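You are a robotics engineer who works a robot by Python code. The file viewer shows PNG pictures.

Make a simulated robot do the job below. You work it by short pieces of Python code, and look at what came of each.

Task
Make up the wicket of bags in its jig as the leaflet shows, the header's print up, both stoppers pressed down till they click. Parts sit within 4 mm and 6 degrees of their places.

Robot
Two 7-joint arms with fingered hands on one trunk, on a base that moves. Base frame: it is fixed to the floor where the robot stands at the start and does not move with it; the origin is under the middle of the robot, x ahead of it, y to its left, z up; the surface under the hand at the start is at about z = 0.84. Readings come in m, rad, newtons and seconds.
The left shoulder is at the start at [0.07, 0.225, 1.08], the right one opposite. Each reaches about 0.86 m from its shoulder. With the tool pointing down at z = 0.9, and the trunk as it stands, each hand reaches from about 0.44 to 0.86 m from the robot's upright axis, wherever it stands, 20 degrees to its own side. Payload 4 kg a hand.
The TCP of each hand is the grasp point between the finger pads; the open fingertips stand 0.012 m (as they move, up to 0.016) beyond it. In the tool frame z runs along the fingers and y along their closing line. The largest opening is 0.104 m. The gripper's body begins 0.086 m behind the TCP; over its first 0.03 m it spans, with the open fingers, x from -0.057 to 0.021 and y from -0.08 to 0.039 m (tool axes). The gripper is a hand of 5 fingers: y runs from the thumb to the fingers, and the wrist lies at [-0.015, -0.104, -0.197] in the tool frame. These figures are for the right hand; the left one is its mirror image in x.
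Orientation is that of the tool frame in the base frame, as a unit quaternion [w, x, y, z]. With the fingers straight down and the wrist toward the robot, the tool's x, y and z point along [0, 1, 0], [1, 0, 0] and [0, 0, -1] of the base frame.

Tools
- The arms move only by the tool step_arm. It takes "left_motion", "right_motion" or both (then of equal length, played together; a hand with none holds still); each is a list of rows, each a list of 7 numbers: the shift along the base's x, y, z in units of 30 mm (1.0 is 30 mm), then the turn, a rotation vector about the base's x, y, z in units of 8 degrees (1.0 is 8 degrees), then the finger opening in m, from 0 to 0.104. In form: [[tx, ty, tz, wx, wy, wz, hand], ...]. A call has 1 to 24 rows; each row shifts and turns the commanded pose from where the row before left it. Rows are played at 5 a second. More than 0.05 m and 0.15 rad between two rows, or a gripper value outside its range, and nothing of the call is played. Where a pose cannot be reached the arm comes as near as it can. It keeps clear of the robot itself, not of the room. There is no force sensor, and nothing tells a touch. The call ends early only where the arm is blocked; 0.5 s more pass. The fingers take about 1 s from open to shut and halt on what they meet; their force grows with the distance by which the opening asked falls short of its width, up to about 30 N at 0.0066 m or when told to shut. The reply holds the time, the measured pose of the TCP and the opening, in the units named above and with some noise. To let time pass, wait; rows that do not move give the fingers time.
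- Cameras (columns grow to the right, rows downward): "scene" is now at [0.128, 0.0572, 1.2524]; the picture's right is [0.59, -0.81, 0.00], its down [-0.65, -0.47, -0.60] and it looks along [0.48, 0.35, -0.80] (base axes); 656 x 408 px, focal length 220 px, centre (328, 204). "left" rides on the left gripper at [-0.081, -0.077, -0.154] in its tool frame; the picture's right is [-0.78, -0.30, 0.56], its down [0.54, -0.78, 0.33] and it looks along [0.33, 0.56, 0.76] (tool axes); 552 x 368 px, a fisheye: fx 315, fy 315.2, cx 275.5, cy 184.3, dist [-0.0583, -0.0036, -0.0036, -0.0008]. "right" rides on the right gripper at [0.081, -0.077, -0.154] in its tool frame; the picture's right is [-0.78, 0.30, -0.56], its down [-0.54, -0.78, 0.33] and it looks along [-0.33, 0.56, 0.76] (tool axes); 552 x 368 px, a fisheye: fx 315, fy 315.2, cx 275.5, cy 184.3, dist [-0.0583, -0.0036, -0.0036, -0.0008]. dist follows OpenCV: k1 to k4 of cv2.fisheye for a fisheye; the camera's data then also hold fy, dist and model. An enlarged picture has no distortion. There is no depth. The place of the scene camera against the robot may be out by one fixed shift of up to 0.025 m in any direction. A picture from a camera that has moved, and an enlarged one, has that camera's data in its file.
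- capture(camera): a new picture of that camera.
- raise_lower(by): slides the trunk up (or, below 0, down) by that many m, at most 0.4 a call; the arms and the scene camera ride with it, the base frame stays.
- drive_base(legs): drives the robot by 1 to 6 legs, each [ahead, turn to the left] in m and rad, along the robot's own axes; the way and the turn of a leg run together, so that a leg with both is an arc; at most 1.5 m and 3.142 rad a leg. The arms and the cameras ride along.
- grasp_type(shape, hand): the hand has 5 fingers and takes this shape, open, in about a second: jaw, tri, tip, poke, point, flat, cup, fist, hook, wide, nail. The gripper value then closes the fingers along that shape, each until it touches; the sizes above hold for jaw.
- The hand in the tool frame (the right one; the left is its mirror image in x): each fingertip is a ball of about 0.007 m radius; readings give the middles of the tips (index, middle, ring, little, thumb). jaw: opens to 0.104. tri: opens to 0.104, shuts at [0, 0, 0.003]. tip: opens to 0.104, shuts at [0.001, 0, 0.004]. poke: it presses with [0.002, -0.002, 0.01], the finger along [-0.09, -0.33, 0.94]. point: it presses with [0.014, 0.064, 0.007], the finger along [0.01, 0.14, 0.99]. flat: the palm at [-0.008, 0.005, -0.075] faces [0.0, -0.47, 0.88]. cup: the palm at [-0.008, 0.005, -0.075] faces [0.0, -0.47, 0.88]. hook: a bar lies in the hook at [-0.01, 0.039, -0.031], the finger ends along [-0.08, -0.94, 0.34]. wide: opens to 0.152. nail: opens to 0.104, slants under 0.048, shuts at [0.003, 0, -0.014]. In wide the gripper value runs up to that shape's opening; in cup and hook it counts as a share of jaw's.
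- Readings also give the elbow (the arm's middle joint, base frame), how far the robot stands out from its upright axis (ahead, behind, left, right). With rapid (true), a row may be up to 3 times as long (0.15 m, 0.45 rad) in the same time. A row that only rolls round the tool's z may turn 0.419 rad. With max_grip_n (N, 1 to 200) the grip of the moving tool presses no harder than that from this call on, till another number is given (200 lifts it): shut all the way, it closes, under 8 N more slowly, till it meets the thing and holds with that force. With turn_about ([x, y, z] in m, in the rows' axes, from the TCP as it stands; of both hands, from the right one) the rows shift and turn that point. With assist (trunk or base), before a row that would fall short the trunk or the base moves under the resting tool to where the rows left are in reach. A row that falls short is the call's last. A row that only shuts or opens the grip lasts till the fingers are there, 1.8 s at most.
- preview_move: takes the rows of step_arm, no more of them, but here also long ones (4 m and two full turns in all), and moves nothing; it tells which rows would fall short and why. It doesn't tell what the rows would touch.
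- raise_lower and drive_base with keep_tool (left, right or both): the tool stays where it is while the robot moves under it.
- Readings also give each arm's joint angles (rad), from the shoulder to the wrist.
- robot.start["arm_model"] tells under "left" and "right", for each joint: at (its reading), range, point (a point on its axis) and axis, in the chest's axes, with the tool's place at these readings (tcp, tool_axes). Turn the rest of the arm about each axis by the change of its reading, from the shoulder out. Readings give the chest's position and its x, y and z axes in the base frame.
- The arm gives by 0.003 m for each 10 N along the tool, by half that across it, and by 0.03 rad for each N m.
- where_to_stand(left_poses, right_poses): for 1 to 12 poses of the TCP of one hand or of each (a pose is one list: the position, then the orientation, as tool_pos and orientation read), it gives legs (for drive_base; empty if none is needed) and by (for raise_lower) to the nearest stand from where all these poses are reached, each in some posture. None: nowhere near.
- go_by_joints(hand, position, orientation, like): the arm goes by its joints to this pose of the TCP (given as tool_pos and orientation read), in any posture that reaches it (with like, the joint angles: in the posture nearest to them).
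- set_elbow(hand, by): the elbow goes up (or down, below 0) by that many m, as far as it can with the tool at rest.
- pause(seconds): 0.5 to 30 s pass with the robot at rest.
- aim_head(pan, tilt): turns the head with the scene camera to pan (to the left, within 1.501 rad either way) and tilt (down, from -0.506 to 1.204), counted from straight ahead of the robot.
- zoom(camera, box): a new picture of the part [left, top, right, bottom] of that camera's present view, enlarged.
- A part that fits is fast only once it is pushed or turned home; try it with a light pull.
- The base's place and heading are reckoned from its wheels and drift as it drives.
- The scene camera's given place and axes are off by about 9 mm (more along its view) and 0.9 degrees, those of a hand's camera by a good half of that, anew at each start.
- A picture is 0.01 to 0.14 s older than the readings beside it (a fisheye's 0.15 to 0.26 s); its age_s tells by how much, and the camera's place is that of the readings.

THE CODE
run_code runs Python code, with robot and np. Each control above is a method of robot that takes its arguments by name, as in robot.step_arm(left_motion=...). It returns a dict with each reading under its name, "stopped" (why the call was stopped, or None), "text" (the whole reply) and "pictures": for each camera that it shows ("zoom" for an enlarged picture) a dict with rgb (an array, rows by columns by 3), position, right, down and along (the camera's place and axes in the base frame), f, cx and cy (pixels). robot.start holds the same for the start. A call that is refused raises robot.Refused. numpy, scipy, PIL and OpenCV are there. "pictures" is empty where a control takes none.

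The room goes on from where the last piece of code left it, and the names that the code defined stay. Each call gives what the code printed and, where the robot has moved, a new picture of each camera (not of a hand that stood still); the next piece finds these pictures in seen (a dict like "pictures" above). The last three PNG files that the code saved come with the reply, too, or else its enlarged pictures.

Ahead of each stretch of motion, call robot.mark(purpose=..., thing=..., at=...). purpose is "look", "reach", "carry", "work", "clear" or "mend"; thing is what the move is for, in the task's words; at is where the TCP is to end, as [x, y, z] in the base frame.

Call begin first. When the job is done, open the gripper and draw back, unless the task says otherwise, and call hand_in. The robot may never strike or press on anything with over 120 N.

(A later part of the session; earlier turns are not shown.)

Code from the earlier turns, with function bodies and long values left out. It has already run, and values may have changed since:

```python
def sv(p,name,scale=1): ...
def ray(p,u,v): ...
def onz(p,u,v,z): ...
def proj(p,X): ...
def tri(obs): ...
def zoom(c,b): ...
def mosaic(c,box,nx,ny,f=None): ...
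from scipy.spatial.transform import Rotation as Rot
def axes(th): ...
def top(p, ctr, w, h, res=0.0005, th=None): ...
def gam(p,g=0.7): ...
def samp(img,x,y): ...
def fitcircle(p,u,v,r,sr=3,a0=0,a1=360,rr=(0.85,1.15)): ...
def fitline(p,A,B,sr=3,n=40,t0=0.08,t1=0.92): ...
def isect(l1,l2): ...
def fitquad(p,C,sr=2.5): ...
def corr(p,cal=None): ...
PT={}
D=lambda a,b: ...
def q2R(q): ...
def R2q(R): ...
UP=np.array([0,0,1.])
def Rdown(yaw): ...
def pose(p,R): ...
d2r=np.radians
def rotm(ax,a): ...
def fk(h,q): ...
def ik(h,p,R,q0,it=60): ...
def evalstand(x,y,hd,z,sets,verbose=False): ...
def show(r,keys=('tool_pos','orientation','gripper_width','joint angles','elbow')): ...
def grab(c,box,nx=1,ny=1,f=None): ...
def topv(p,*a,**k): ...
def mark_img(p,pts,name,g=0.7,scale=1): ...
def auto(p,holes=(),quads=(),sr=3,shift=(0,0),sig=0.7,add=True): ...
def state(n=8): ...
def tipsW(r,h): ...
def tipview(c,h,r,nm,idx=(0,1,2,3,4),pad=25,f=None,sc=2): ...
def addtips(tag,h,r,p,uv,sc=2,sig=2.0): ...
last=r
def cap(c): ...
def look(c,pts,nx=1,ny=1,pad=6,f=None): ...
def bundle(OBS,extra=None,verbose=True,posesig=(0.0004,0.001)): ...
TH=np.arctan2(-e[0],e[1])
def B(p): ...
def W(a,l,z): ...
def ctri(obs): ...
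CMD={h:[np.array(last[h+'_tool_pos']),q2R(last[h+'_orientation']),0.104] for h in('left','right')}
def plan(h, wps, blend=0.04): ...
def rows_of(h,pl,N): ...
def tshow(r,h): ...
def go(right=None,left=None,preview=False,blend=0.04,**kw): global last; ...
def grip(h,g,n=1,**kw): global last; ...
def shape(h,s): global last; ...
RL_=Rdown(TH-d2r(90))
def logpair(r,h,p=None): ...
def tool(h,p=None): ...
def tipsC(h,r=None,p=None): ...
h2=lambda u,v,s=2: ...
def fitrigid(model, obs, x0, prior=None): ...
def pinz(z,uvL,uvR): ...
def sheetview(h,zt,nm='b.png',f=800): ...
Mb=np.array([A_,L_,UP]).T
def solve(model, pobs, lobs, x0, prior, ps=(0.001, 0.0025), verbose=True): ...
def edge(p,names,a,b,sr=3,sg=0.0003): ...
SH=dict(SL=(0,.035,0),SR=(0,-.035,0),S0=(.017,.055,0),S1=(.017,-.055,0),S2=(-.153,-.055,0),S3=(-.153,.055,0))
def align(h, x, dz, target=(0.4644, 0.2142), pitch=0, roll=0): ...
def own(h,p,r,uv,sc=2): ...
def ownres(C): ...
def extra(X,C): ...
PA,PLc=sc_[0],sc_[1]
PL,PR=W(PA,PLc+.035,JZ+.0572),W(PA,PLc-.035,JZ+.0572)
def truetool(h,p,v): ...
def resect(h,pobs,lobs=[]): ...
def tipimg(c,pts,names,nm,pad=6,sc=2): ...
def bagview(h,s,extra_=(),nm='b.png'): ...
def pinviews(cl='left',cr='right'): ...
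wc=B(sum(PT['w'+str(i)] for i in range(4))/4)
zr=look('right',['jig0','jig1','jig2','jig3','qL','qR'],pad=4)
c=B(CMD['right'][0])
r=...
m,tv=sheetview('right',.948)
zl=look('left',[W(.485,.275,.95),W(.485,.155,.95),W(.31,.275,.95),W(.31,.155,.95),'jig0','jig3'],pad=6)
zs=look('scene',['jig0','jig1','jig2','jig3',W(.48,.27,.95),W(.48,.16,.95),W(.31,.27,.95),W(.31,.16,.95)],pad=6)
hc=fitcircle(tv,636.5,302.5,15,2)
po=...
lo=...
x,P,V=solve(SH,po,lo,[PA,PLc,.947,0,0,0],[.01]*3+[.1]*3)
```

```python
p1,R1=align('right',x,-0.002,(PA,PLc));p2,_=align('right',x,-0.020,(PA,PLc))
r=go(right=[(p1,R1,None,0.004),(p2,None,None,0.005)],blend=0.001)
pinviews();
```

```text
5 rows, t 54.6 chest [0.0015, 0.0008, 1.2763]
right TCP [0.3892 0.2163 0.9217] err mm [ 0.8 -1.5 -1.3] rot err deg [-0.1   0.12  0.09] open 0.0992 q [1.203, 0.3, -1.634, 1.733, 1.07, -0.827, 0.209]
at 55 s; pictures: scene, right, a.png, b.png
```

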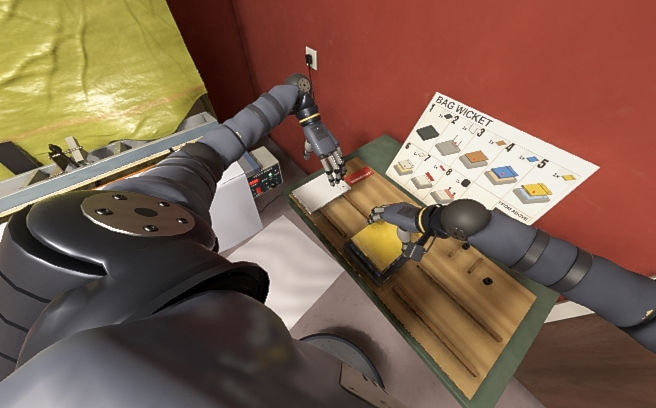

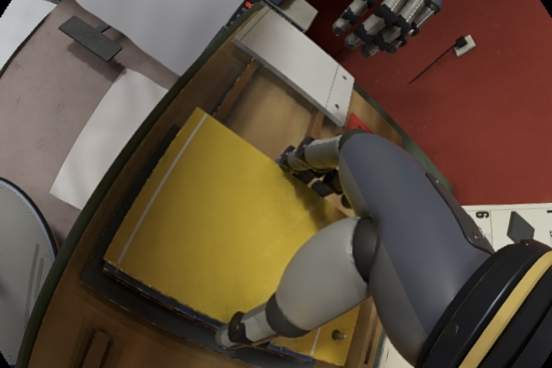

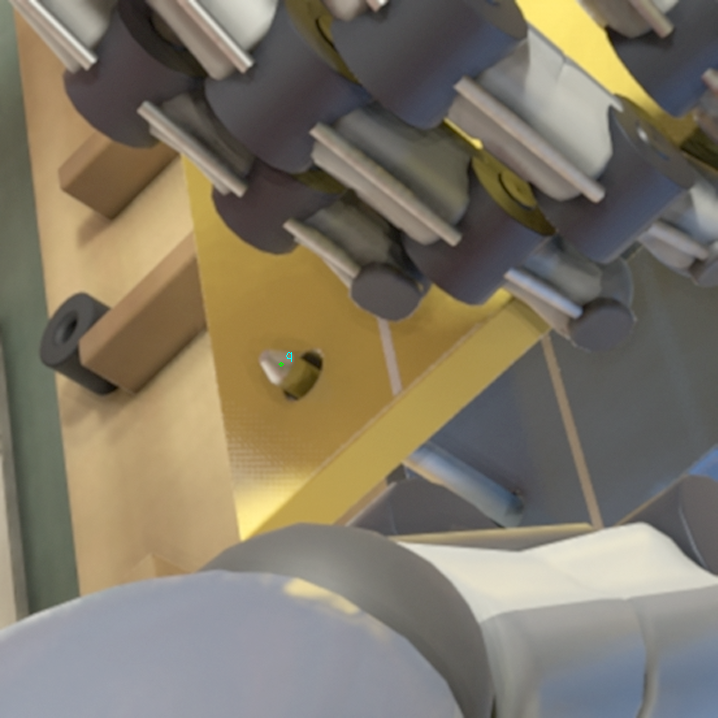

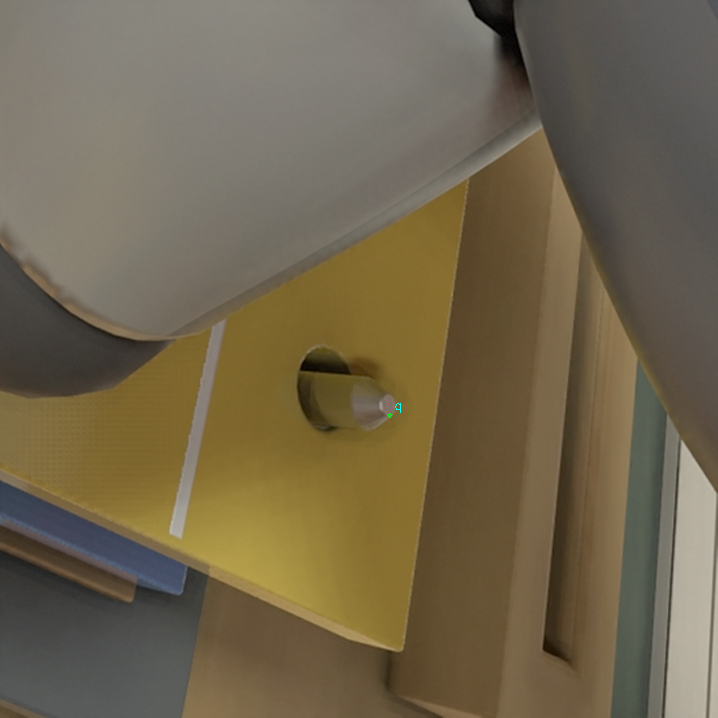

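```python
c=B(CMD['right'][0])
r=go(right=[(W(c[0],c[1]-.0003,.8935),None,None,0.009)])
robot.mark(purpose='clear',thing='yellow bags',at=W(c[0],c[1],.975).tolist())
r=grip('right',0.122)
RS_=Rdown(TH+d2r(40))
robot.mark(purpose='reach',thing='white bags',at=W(wc[0]-.007,wc[1],.865).tolist())
r=go(right=[(W(c[0],c[1],.98),None,0.122,0.03),(W(.53,.0,1.03),RS_,0.104)],
     left=[(W(wc[0]-.007,wc[1]+.002,.8645),RL_,0.122,0.02)],blend=0.035)
print(r['left_fingertips'])
z=bagview('left','w')
zs=look('scene',['jig0','jig1','jig2','jig3','qL','qR'],pad=8)
mark_img(zs,{n:proj(corr(zs),PT[n]) for n in('jig0','jig1','jig2','jig3','qL','qR')},'c.png',scale=2)
zr=look('right',['jig0','jig1','jig2','jig3','qL','qR'],pad=4)
mark_img(zr,{n:proj(corr(zr),PT[n]) for n in('jig0','jig1','jig2','jig3','qL','qR')},'a.png',scale=2,g=.55)
```

```text
4 rows, t 55.9 chest [0.0013, 0.0007, 1.2764]
right TCP [0.3886 0.216  0.8944] err mm [ 0.2 -1.5  0.9] rot err deg [-0.1   0.12  0.09] open 0.0992 q [1.154, 0.291, -1.655, 1.688, 1.033, -0.787, 0.188]
stopped None
right TCP [0.3895 0.2166 0.8939] err mm [ 1.  -1.   0.4] rot err deg [-0.1   0.12  0.09] open 0.1235 q [1.154, 0.293, -1.655, 1.688, 1.031, -0.785, 0.187]
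  tips [[0.006, 0.068, -0.003], [-0.0113, 0.0673, -0.0023], [-0.0279, 0.07, -0.0049], [-0.043, 0.064, -0.0246], [0.0011, -0.068, -0.0038]]
12 rows, t 60.4 chest [0.0004, -0.0006, 1.2812]
right TCP [ 0.5301 -0.0015  1.0299] err mm [ 0.1 -1.5 -0.1] rot err deg [-0.16 -0.04  0.04] open 0.0985 q [1.299, 0.918, -1.422, 2.087, 0.932, -1.126, 0.827]
left TCP [0.3731 0.4882 0.8644] err mm [ 1.3 -1.3 -0.1] rot err deg [-0.11  0.01 -0.26] open 0.1214 q [0.623, 0.792, -0.538, 1.107, 1.55, -1.674, -1.831]
[[-0.0062, 0.0673, -0.0028], [0.0112, 0.0678, -0.0007], [0.0278, 0.0696, -0.0059], [0.043, 0.066, -0.0264], [-0.0001, -0.0676, -0.0043]]
at 61 s; pictures: scene, right, left, b.png, c.png, a.png
```

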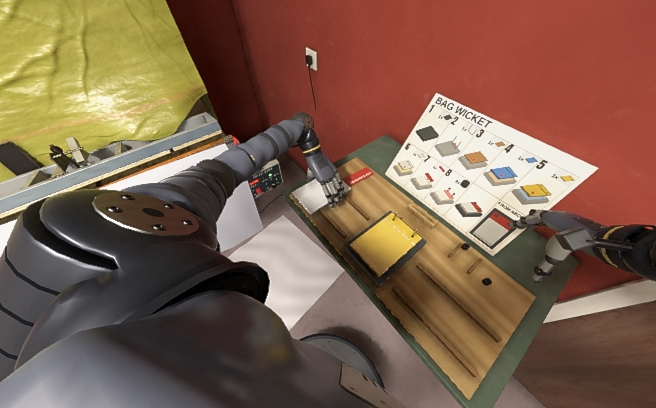

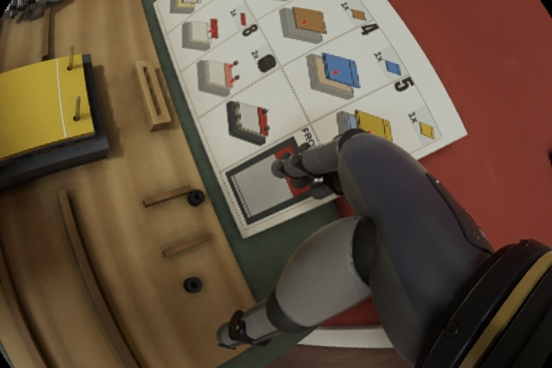

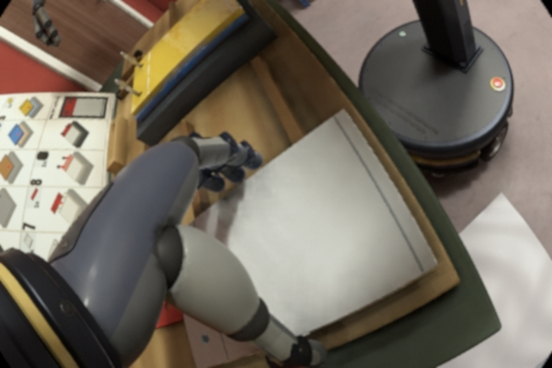

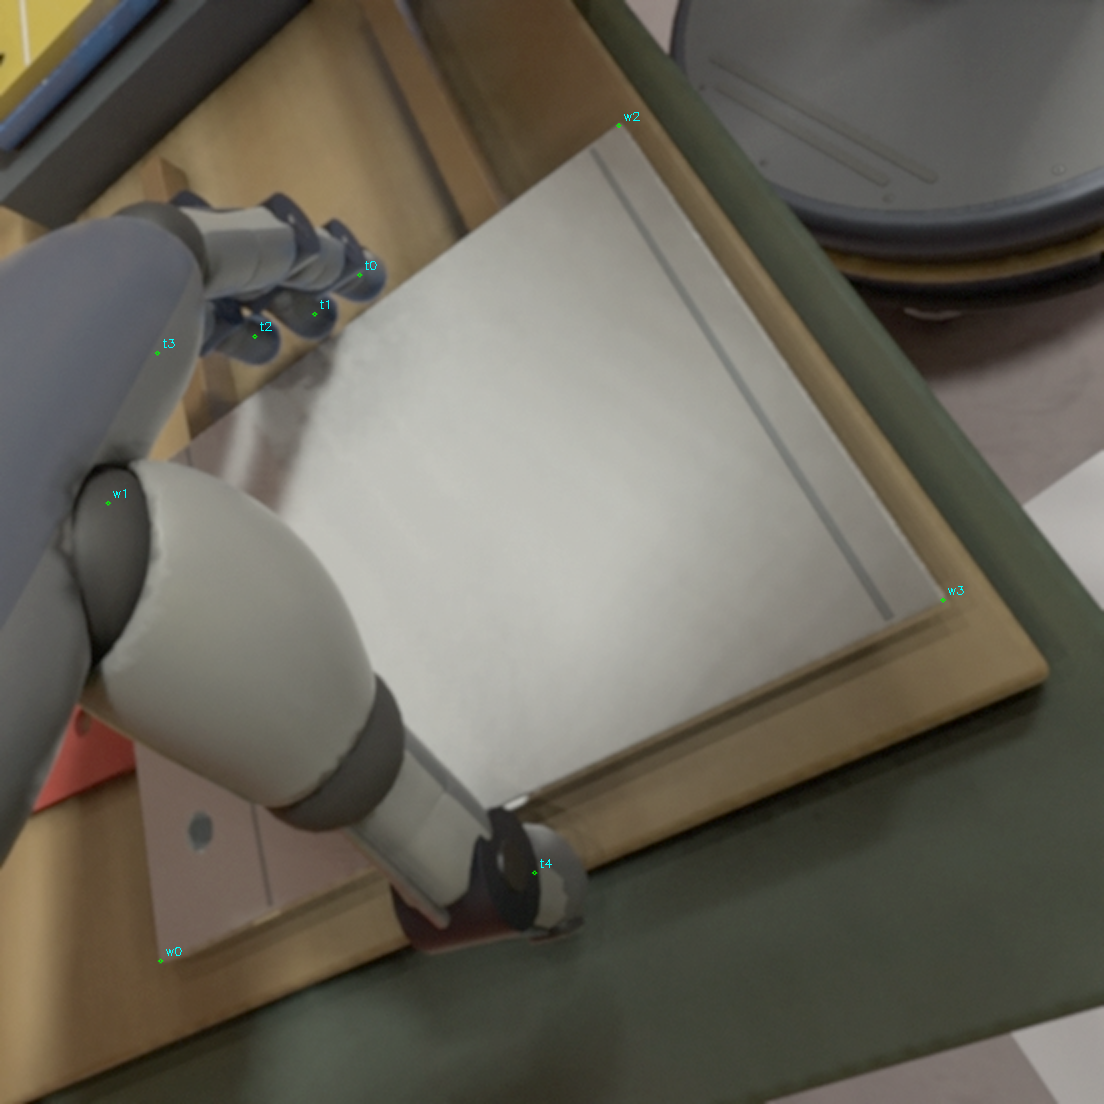

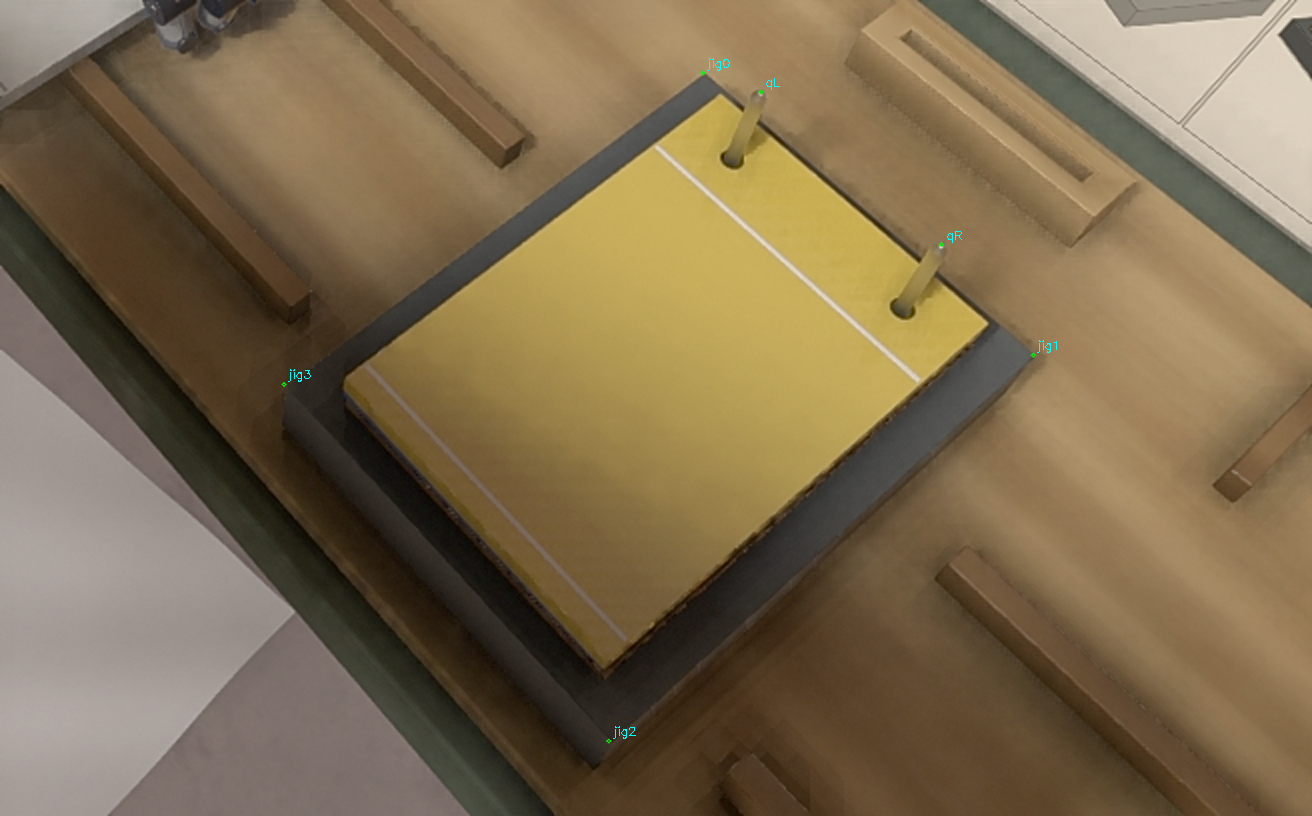

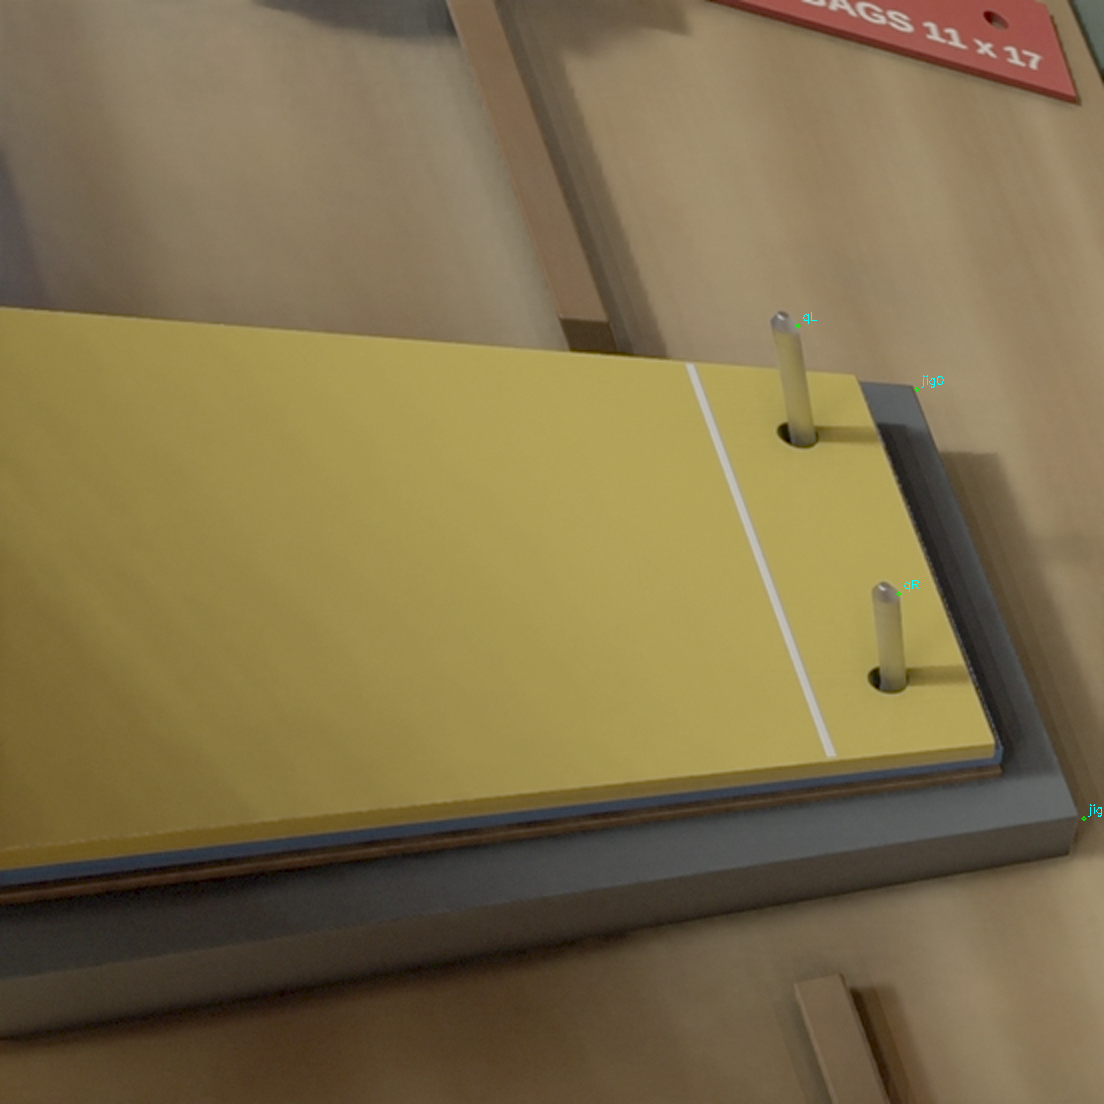

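```python
zl=look('left',['jig0','jig3','qL','qR',PL-0.04*UP],pad=8)
mark_img(zl,{n:proj(corr(zl),PT[n]) for n in('jig0','jig1','jig2','jig3','qL','qR')},'a.png',scale=2,g=.55)
PM=dict(tL=(0,.035,0),tR=(0,-.035,0))
po=[('tL',zr,*h2(783,315)),('tR',zr,*h2(884,586)),('jig0',zr,*h2(913,385)),('jig1',zr,*h2(1078,816)),('hF',zr,*h2(995,19)),
 ('tL',zs,*h2(758,93)),('tR',zs,*h2(939,248)),('jig0',zs,*h2(704,73)),('jig1',zs,*h2(1034,355)),('jig3',zs,*h2(284,387),.0007)]
xp,P,V=solve(PM,po,[],[PA,PLc,.9328,0,0,0],[.005,.005,.002,.005,.01,.03]);print(P)
```

```text
pose [0.4638 0.215  0.9335] rot(a,l,z) deg [ 0.1  -0.   -0.15] [] sd [0.3 0.3 0.6] [0.25 0.57 0.29]
 res(sig) tL/r:0.5,-0.2 tR/r:0.4,-0.5 jig0/r:-0.1,-0.6 jig1/r:-0.5,1.2 hF/r:-0.1,0.3 tL/s:0.4,0.3 tR/s:-1.2,0.6 jig0/s:0.2,-0.7 jig1/s:0.6,-0.4 jig3/s:-0.5,0.6
 cam right [ 0.3 -0.5 -0.4] [-0.06 -0.11  0.02]
 cam scene [0.3 0.4 0. ] [ 0.02  0.03 -0.01]
{'tL': array([0.4638, 0.25  , 0.9335]), 'tR': array([0.4637, 0.18  , 0.9334])}
at 61 s; pictures: a.png
```

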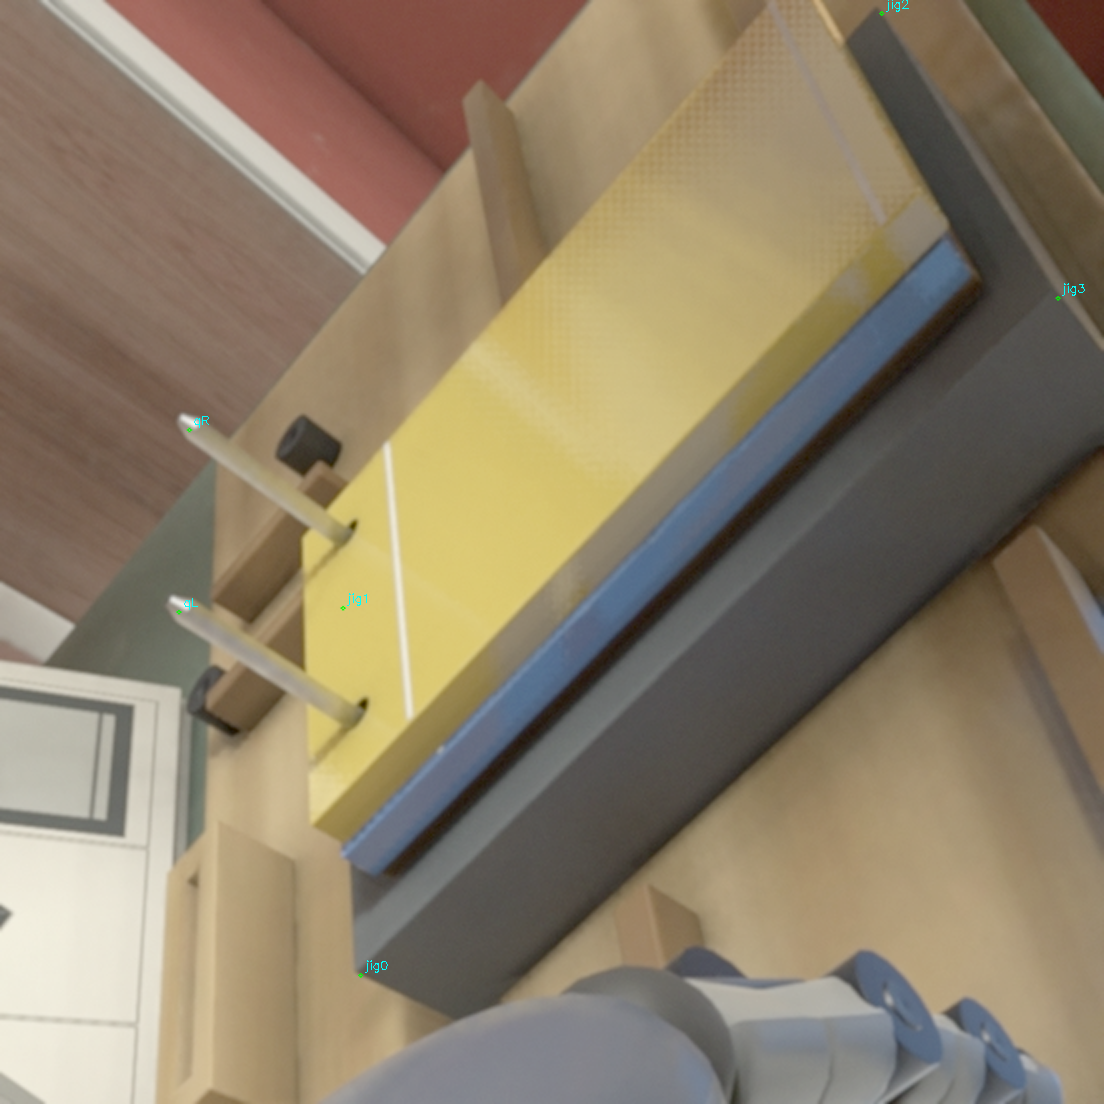

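```python
PT['qL']=PL=Mb@P['tL'];PT['qR']=PR=Mb@P['tR']
robot.mark(purpose='reach',thing='white bags',at=CMD['left'][0].tolist())
r=grip('left',0.09,max_grip_n=14)
assert r['left_gripper_width']>0.095 and r['left_fingertips'][4][1]<-0.058
robot.mark(purpose='carry',thing='white bags',at=W(.39,.2147,.90).tolist())
c=B(CMD['left'][0])
r=go(left=[(W(c[0],c[1],.957),None,None,0.022),(W(.389,.2180,.957),None,None,0.04),(W(.389,.2180,.942),None,None,0.01)],blend=0.035)
print(r['left_fingertips'])
m,tv=sheetview('left',.948)
mark_img(tv,{n:proj(corr(tv),PT[n]) for n in('jig0','jig1','jig2','jig3','qL','qR')},'a.png',g=0.9)
zr=look('right',[W(.485,.275,.95),W(.485,.155,.95),W(.40,.155,.95),'jig1'],pad=8)
mark_img(zr,{n:proj(corr(zr),PT[n]) for n in('jig0','jig1','jig2','jig3','qL','qR')},'b.png',scale=2)
zs=look('scene',['jig0','jig1','jig2','jig3',W(.48,.27,.95),W(.48,.16,.95),W(.31,.27,.95),W(.31,.16,.95)],pad=6)
mark_img(zs,{n:proj(corr(zs),PT[n]) for n in('jig0','jig1','jig2','jig3','qL','qR')},'c.png',scale=2)
```

```text
stopped None
left TCP [0.3721 0.4889 0.8655] err mm [ 0.3 -0.6  1. ] rot err deg [-0.01 -0.11 -0.14] open 0.0989 q [0.623, 0.796, -0.538, 1.108, 1.55, -1.676, -1.831]
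  tips [[-0.0067, 0.063, 0.0012], [0.0102, 0.0612, 0.0028], [0.028, 0.0609, -0.0012], [0.0438, 0.0548, -0.0183], [-0.0007, -0.0593, 0.0007]]
14 rows, t 64.9 chest [0.0003, 0.0005, 1.2774]
left TCP [0.3913 0.2166 0.9418] err mm [ 2.3 -1.4 -0.2] rot err deg [-0.11  0.01 -0.14] open 0.0985 q [0.618, 0.574, -0.695, 1.798, 1.414, -1.557, -1.007]
[[-0.0069, 0.0611, 0.0016], [0.0117, 0.06, 0.0023], [0.0281, 0.0608, -0.0007], [0.0436, 0.0553, -0.018], [0.0, -0.0608, 0.0013]]
at 65 s; pictures: scene, left, a.png, b.png, c.png
```

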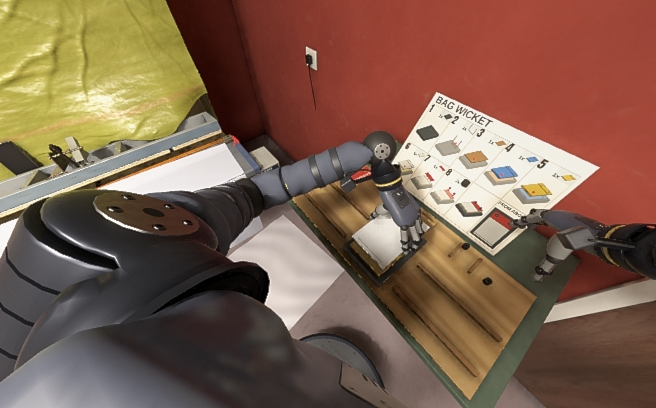

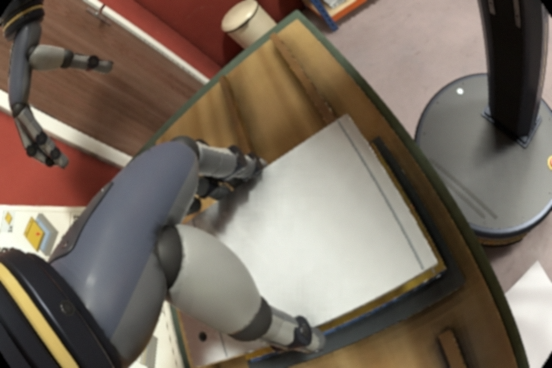

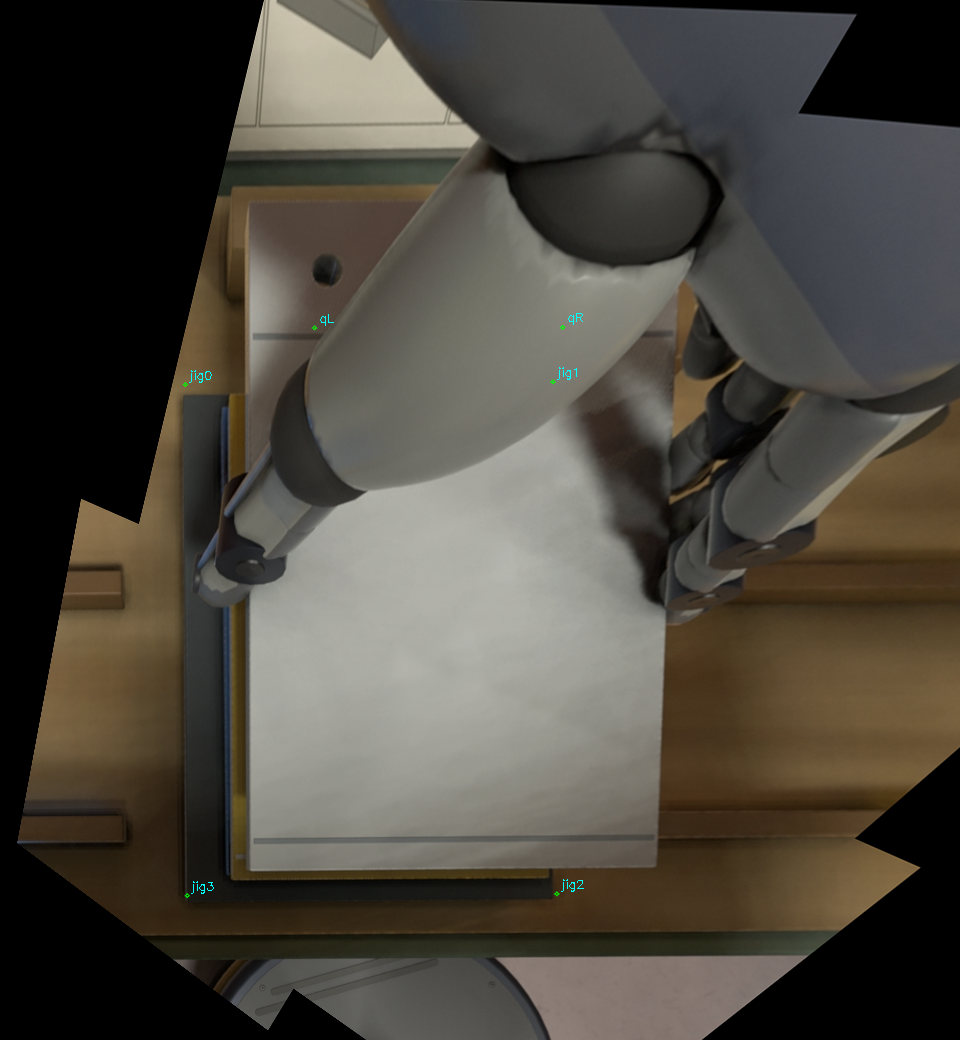

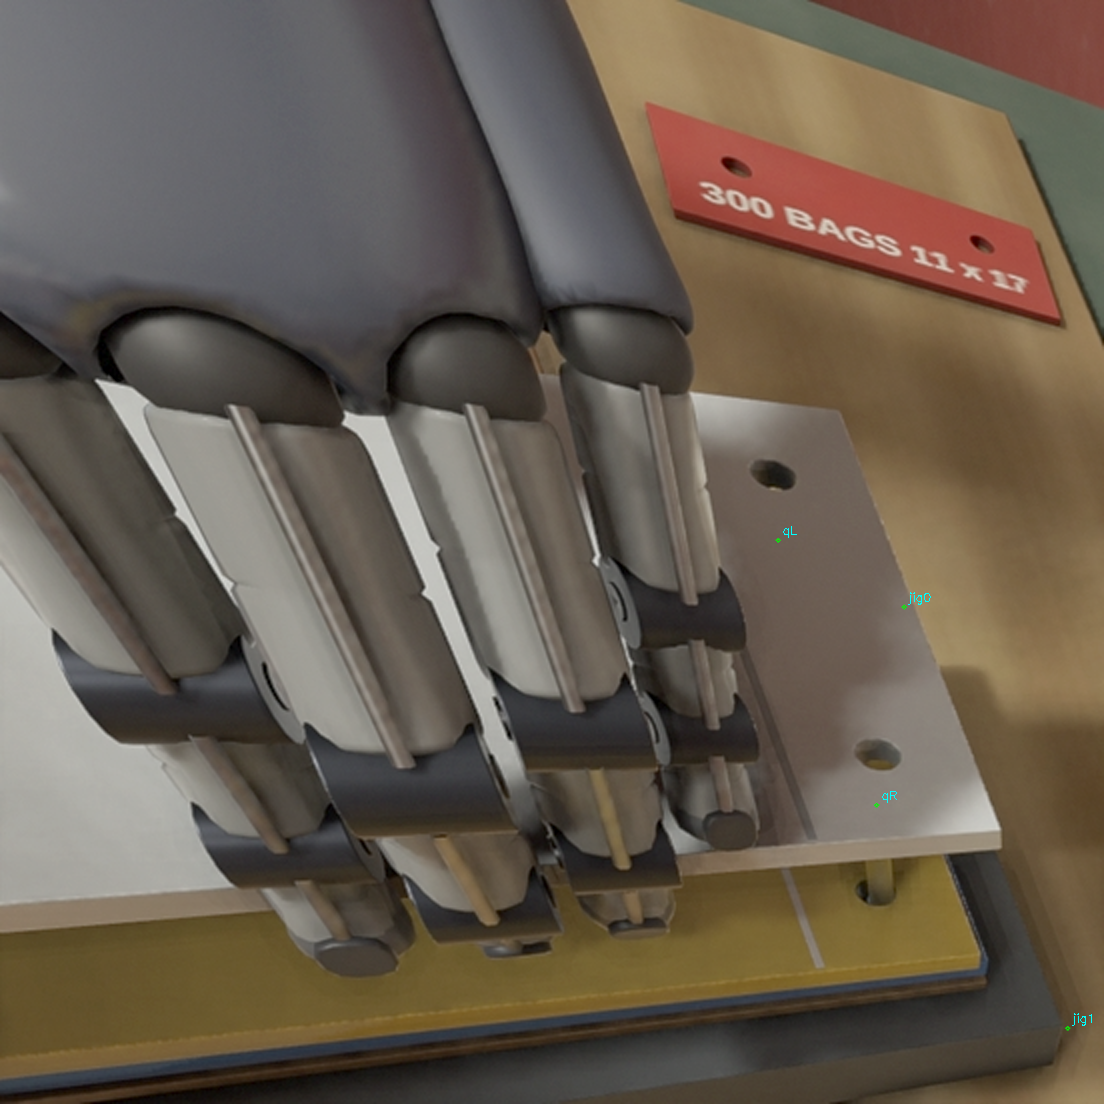

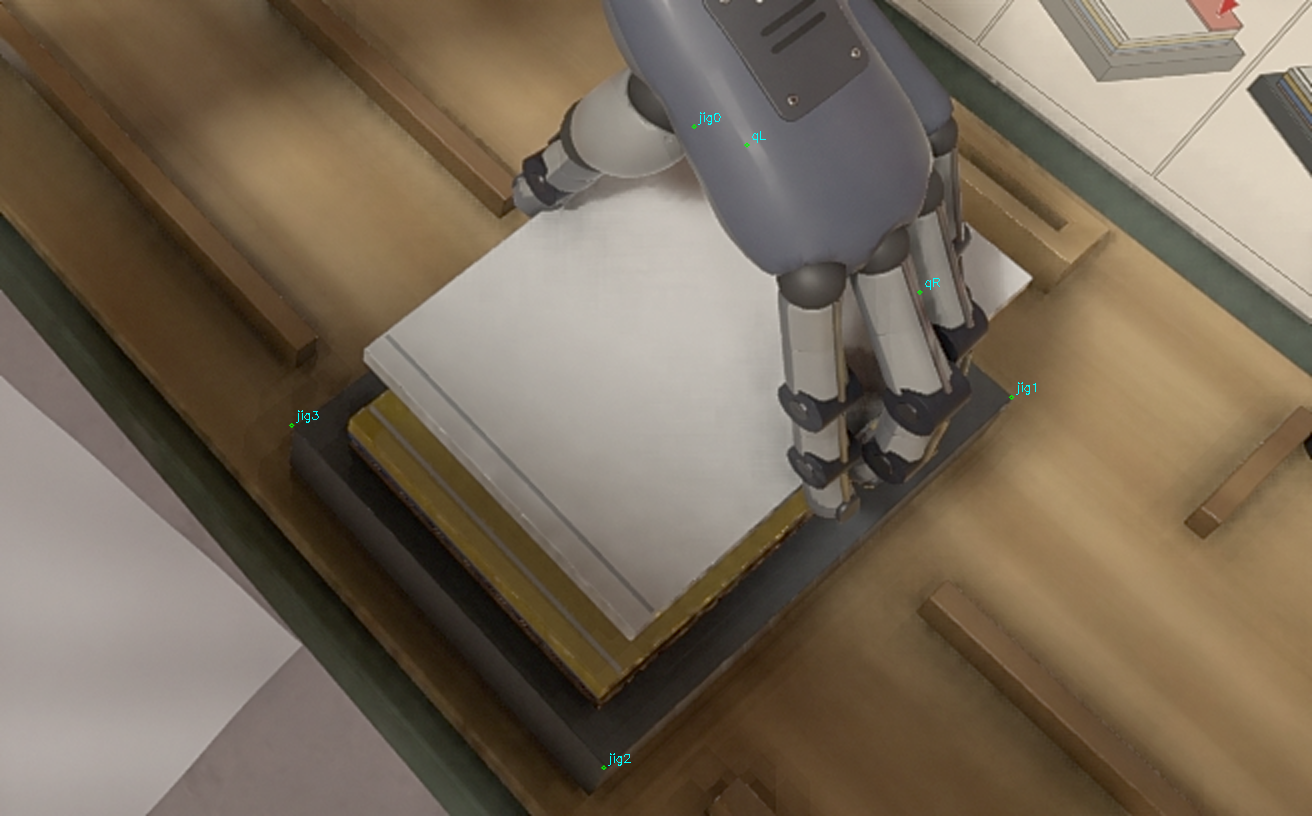

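```python
hc=fitcircle(tv,327,270,15,2);print(hc)
po=[('SL',tv,*hc[:2]),('jig0',tv,183,394),('jig3',tv,185,899),('jig2',tv,552,897),
    ('SR',zr,*h2(877,754)),('SL',zr,*h2(772,475)),('S1',zr,*h2(1001,829)),('S0',zr,*h2(838,409)),('jig1',zr,*h2(1061,1025),.0005),('hF',zr,*h2(982,244)),('hN',zr,*h2(736,167)),
    ('S3',zs,*h2(365,348),.0005),('S1',zs,*h2(1032,277),.0005),('jig3',zs,*h2(292,428),.0007),('jig1',zs,*h2(1013,397),.0005)]
lo=edge(tv,('S0','S1'),(258,203),(410,201))+edge(tv,('S1','S2'),(676,295),(671,430))+edge(tv,('S1','S2'),(665,630),(657,860))+edge(tv,('S2','S3'),(262,870),(650,866))+edge(tv,('S3','S0'),(250.5,620),(251,860),sr=1.5)
x,P,V=solve(SH,po,lo,[PA,PLc,.947,0,0,0],[.01]*3+[.1]*3);print(P);print(B(PL),B(PR))
print('true TCP - cmd',1000*B(truetool('left',tv,V['left'])[0]-CMD['left'][0]))
```

```text
(np.float64(326.73875947232915), np.float64(269.8135971248844), np.float64(15.050422141767942))
pose [0.4649 0.2147 0.951 ] rot(a,l,z) deg [ 0.39 -3.53  0.14] [] sd [0.2 0.2 0.4] [0.22 0.22 0.11]
 res(sig) SL/l:0.3,-0.3 jig0/l:-0.3,1.4 jig3/l:0.0,-0.4 jig2/l:0.3,-0.5 SR/r:-0.2,0.2 SL/r:-0.6,-0.3 S1/r:0.6,-0.2 S0/r:-0.0,-0.3 jig1/r:0.3,1.2 hF/r:0.3,-0.4 hN/r:-0.2,0.4 S3/s:-0.4,-0.2 S1/s:0.0,1.1 jig3/s:-0.2,0.3 jig1/s:0.3,-1.1 S0-S1/l:0.4 S0-S1/l:0.2 S1-S2/l:0.1 S1-S2/l:-0.2 S1-S2/l:0.1 S1-S2/l:0.1 S2-S3/l:0.7 S2-S3/l:0.1 S3-S0/l:-0.0 S3-S0/l:0.1
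 cam left [ 1.1 -0.6  1.4] [-0.02 -0.15 -0.05]
 cam right [ 0.4 -0.6  0.2] [-0.08 -0.06  0.  ]
 cam scene [0.  0.2 0.4] [ 0.07  0.01 -0.04]
{'SL': array([0.4648, 0.2497, 0.9512]), 'SR': array([0.465 , 0.1797, 0.9508]), 'S0': array([0.4817, 0.2698, 0.9524]), 'S1': array([0.482 , 0.1598, 0.9517]), 'S2': array([0.3123, 0.1594, 0.9412]), 'S3': array([0.312 , 0.2694, 0.942 ])}
[0.4638 0.25   0.9335] [0.4637 0.18   0.9334]
true TCP - cmd [ 2.7388 -3.1739  1.2506]
at 65 s; pictures: none, as the robot has not moved
```

```python
p1,R1=align('left',x,-0.006,(.4639,.2150),pitch=d2r(3));p2,_=align('left',x,-0.024,(.4640,.2150),pitch=d2r(3))
r=go(left=[(p1,R1,None,0.007),(p2,None,None,0.005)],blend=0.002)
zr=look('right',[W(.485,.275,.95),W(.485,.155,.95),W(.43,.155,.9)],pad=8);sv(gam(zr),'b.png',1.5)
```

```text
7 rows, t 66.6 chest [0.0003, 0.0004, 1.2774]
left TCP [0.3884 0.2169 0.9231] err mm [ 0.7 -1.6  1.1] rot err deg [-0.2  -0.22  0.13] open 0.0991 q [0.607, 0.56, -0.716, 1.738, 1.414, -1.557, -1.03]
at 67 s; pictures: scene, left, b.png
```

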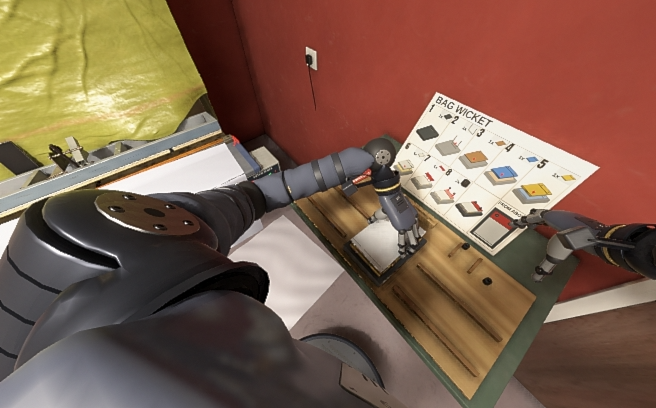

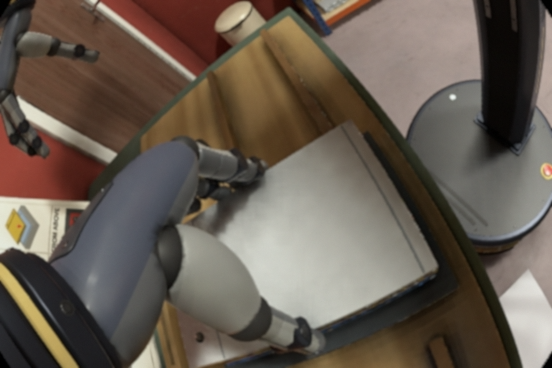

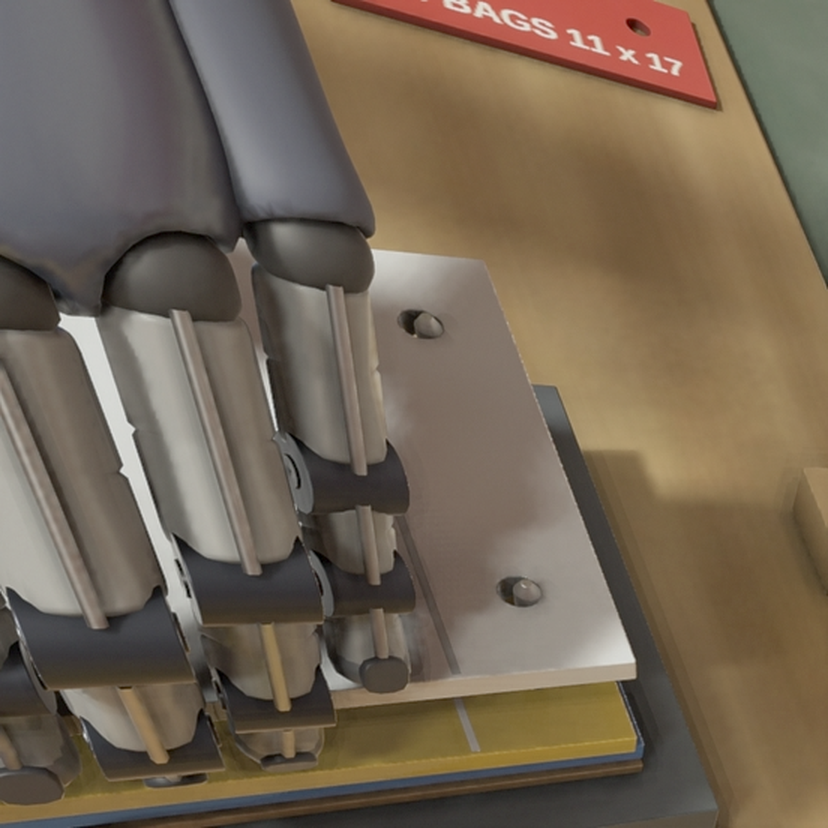

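```python
c=B(CMD['left'][0]);print(c)
r=go(left=[(W(c[0]+.0015,c[1],.917),None,None,0.005),(W(c[0]+.0018,c[1]-.0002,.8998),None,None,0.007)],blend=0.002)
robot.mark(purpose='clear',thing='white bags',at=W(c[0],c[1],.975).tolist())
r=grip('left',0.122)
zr=look('right',[W(.485,.275,.93),W(.485,.155,.93),W(.40,.155,.88),'jig1'],pad=8);sv(gam(zr),'b.png',1.5)
for n in('h0','h1','h2','h3','hN','hF'): print(n,B(PT[n]))
```

```text
[0.3878 0.2184 0.922 ]
4 rows, t 67.9 chest [-0.0002, 0.0001, 1.2775]
left TCP [0.3905 0.216  0.9025] err mm [ 0.9 -2.3  2.7] rot err deg [-0.68 -0.4   0.03] open 0.0996 q [0.588, 0.548, -0.726, 1.691, 1.398, -1.527, -1.08]
stopped None
left TCP [0.3916 0.2166 0.9002] err mm [ 2.1 -1.7  0.4] rot err deg [-0.33 -0.32  0.02] open 0.1229 q [0.586, 0.548, -0.731, 1.691, 1.391, -1.525, -1.079]
  tips [[-0.0056, 0.0681, -0.0031], [0.0109, 0.0675, -0.0009], [0.028, 0.0686, -0.0048], [0.0424, 0.065, -0.0251], [0.0002, -0.0678, -0.0037]]
h0 [0.5957 0.4875 0.8518]
h1 [0.5927 0.4435 0.8518]
h2 [0.4826 0.4513 0.8519]
h3 [0.4858 0.4953 0.8519]
hN [0.5044 0.477  0.8519]
hF [0.5742 0.4721 0.852 ]
at 70 s; pictures: scene, left, b.png
```

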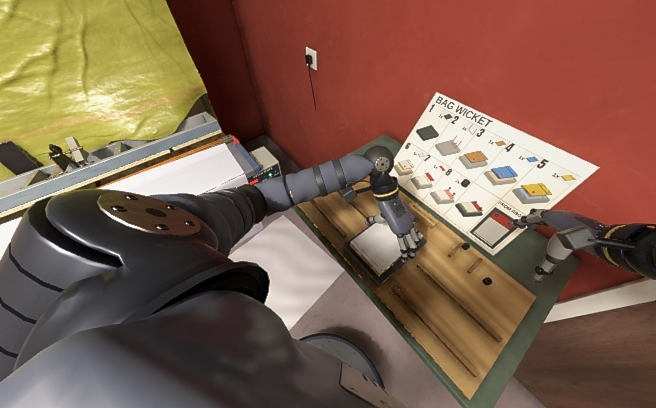

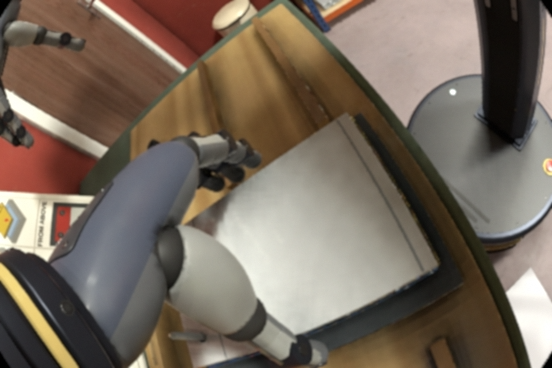

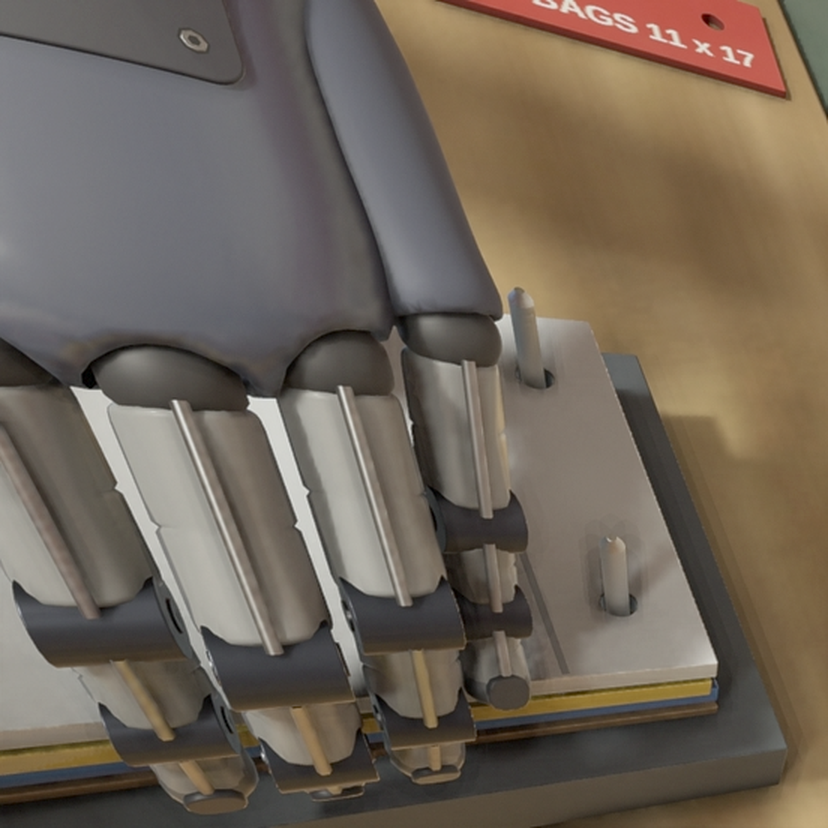

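```python
hc_=B(sum(PT['h'+str(i)] for i in range(4))/4);e=B(PT['hF']-PT['hN']);hy=np.arctan2(e[1],e[0]);print(hc_,np.degrees(hy))
def prev(h,wps):
    p,R,g=CMD[h];rows=[]
    for w in wps:
        rows.append([*((w[0]-p)/0.03),*(Rot.from_matrix(w[1]@R.T).as_rotvec()/d2r(8)),0.06]);p,R=w[0],w[1]
    print(robot.preview_move(**{h+'_motion':rows})['text'][:600])
c=B(CMD['left'][0])
for nm,h0 in(('opt2',-90),('opt1',90)):
    Rg=Rdown(TH+hy+d2r(h0));Rp=Rdown(TH+d2r(h0-90));Rm=Rdown(TH+d2r(-90 if h0<0 else 0))
    print(nm);prev('left',[(W(c[0],c[1],.975),RL_),(W(.47,.37,.97),Rm),(W(hc_[0],hc_[1],.92),Rg),(W(hc_[0],hc_[1],.838),Rg),(W(hc_[0],hc_[1],.95),Rg),(W(.46,.215,.95),Rp),(W(.46,.215,.89),Rp),(W(.46,.215,.98),Rp)])
    Rb=rotm(UP,0.454);o=np.array([0,0,1.2776]);q=np.array(last['left_joint angles'])
    for p,R in((W(.47,.37,.97),Rm),(W(hc_[0],hc_[1],.838),Rg),(W(.5,.33,.95),Rdown(TH+d2r(h0-45))),(W(.46,.215,.94),Rp),(W(.46,.215,.89),Rp)):
        q,err,mg,PP=ik('left',Rb.T@(p-o),Rb.T@R,q);print(q.round(2),round(err,4),round(mg,2),'elbow',B(Rb@PP[3]+o))
```

```text
[0.5392 0.4694 0.8519] -4.069414053702641
opt2
left hand would fall short: row 3, 4, 5, 6 (row 3: the arm is stretched; short by 0.029 m and 0.017 rad; another posture of the arm reaches the last pose; with assist the robot looks for a place from which the rows are in reach)
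left fingertips at the last pose, as now bent (base frame): [[0.345, 0.289, 0.984], [0.348, 0.272, 0.982], [0.35, 0.255, 0.986], [0.357, 0.241, 1.006], [0.48, 0.308, 0.985]]
[ 1.15  0.76 -1.18  1.24  1.9  -1.46 -1.46] 0.0 0.55 elbow [0.1758 0.503  1.1806]
[ 1.11  0.45 -1.1   0.44  1.73 -1.57 -2.05] 0.055 0.4 elbow [0.2411 0.4315 1.1495]
[ 1.35  0.36 -1.55  0.73  1.98 -1.79 -2.23] 0.0 0.22 elbow [0.2802 0.4096 1.2083]
[ 1.43  0.17 -1.81  1.04  1.95 -1.81 -2.53] 0.0 0.2 elbow [0.3114 0.3564 1.2272]
[ 1.32  0.13 -1.78  0.94  1.85 -1.78 -2.59] 0.0 0.23 elbow [0.3089 0.3423 1.1923]
opt1
every row is in reach
left fingertips at the last pose, as now bent (base frame): [[0.481, 0.302, 0.984], [0.478, 0.319, 0.982], [0.476, 0.336, 0.986], [0.469, 0.35, 1.006], [0.346, 0.283, 0.985]]
[ 0.68  0.89 -0.77  1.91  0.78 -1.2   0.52] 0.0 0.61 elbow [0.087  0.5127 1.1162]
[ 0.78  0.33 -0.74  1.02  0.06 -1.56  1.63] 0.0 0.45 elbow [0.2083 0.3886 1.064 ]
[ 1.07  0.66 -1.32  1.8   0.53 -1.6   1.59] 0.0 0.41 elbow [0.1898 0.4803 1.1505]
[ 1.02  0.69 -1.4   2.02  0.55 -1.26  1.11] 0.0 0.49 elbow [0.1776 0.4846 1.1422]
[ 0.85  0.66 -1.33  1.93  0.43 -1.2   1.05] 0.0 0.58 elbow [0.1598 0.4707 1.1023]
at 70 s; pictures: scene
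```

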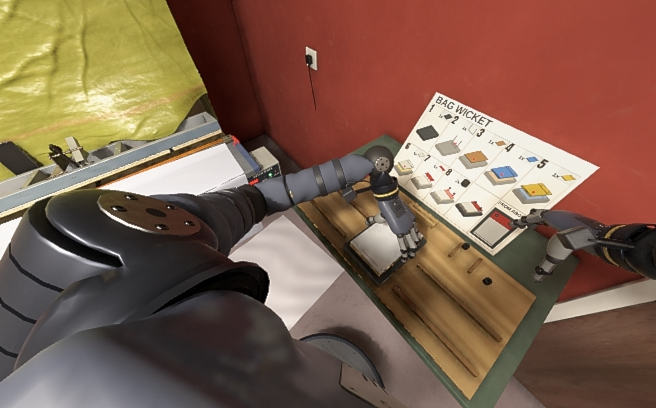

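```python
RH_=Rdown(TH+hy+d2r(90))
robot.mark(purpose='reach',thing='header',at=W(hc_[0],hc_[1],.84).tolist())
r=go(left=[(W(c[0],c[1],.972),RL_,0.122,0.03),(W(.46,.36,.985),Rdown(TH),0.104),(W(hc_[0]-.001,hc_[1]+.002,.905),RH_,0.104)],blend=0.03)
r=shape('left','nail')
tp=tipsC('left');print([B(x) for x in tp])
z=look('left',['h0','h1','h2','h3',tp[0],tp[4]],pad=25)
mark_img(z,{**{n:proj(corr(z),PT[n]) for n in('h0','h1','h2','h3','hN','hF','brd0')},**{f't{i}':proj(corr(z),tp[i]) for i in (0,4)}},'a.png',scale=2)
zr=look('right',[W(.485,.275,.93),W(.485,.155,.93),W(.31,.155,.88),W(.31,.275,.9),'jig1'],pad=8);mark_img(zr,{n:proj(corr(zr),PT[n]) for n in('jig0','jig1','jig2','jig3','qL','qR')},'b.png',scale=2)
zs=look('scene',['jig0','jig1','jig2','jig3','qL','qR'],pad=8)
mark_img(zs,{n:proj(corr(zs),PT[n]) for n in('jig0','jig1','jig2','jig3','qL','qR')},'c.png',scale=2)
```

```text
28 rows, t 76.1 chest [0.0002, 0.0003, 1.2774]
left TCP [0.5396 0.4694 0.9067] err mm [ 1.4 -2.   1.7] rot err deg [ 0.    0.   -0.09] open 0.1014 q [0.735, 0.236, -0.417, 1.18, -0.197, -1.723, 1.388]
left TCP [0.5394 0.4692 0.9065] err mm [ 1.2 -2.1  1.5] rot err deg [ 0.01  0.11 -0.2 ] open 0.097 q [0.733, 0.236, -0.419, 1.182, -0.197, -1.723, 1.388]
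  tips [[-0.0012, 0.0571, 0.0031], [0.0086, -0.0037, -0.0463], [0.0258, -0.0084, -0.0507], [0.037, -0.0096, -0.0568], [-0.0001, -0.0589, 0.0023]]
[array([0.5445, 0.5253, 0.9044]), array([0.5304, 0.4653, 0.9536]), array([0.5129, 0.4618, 0.9581]), array([0.5017, 0.4614, 0.9642]), array([0.5349, 0.4097, 0.9049])]
at 79 s; pictures: scene, left, a.png, b.png, c.png
```

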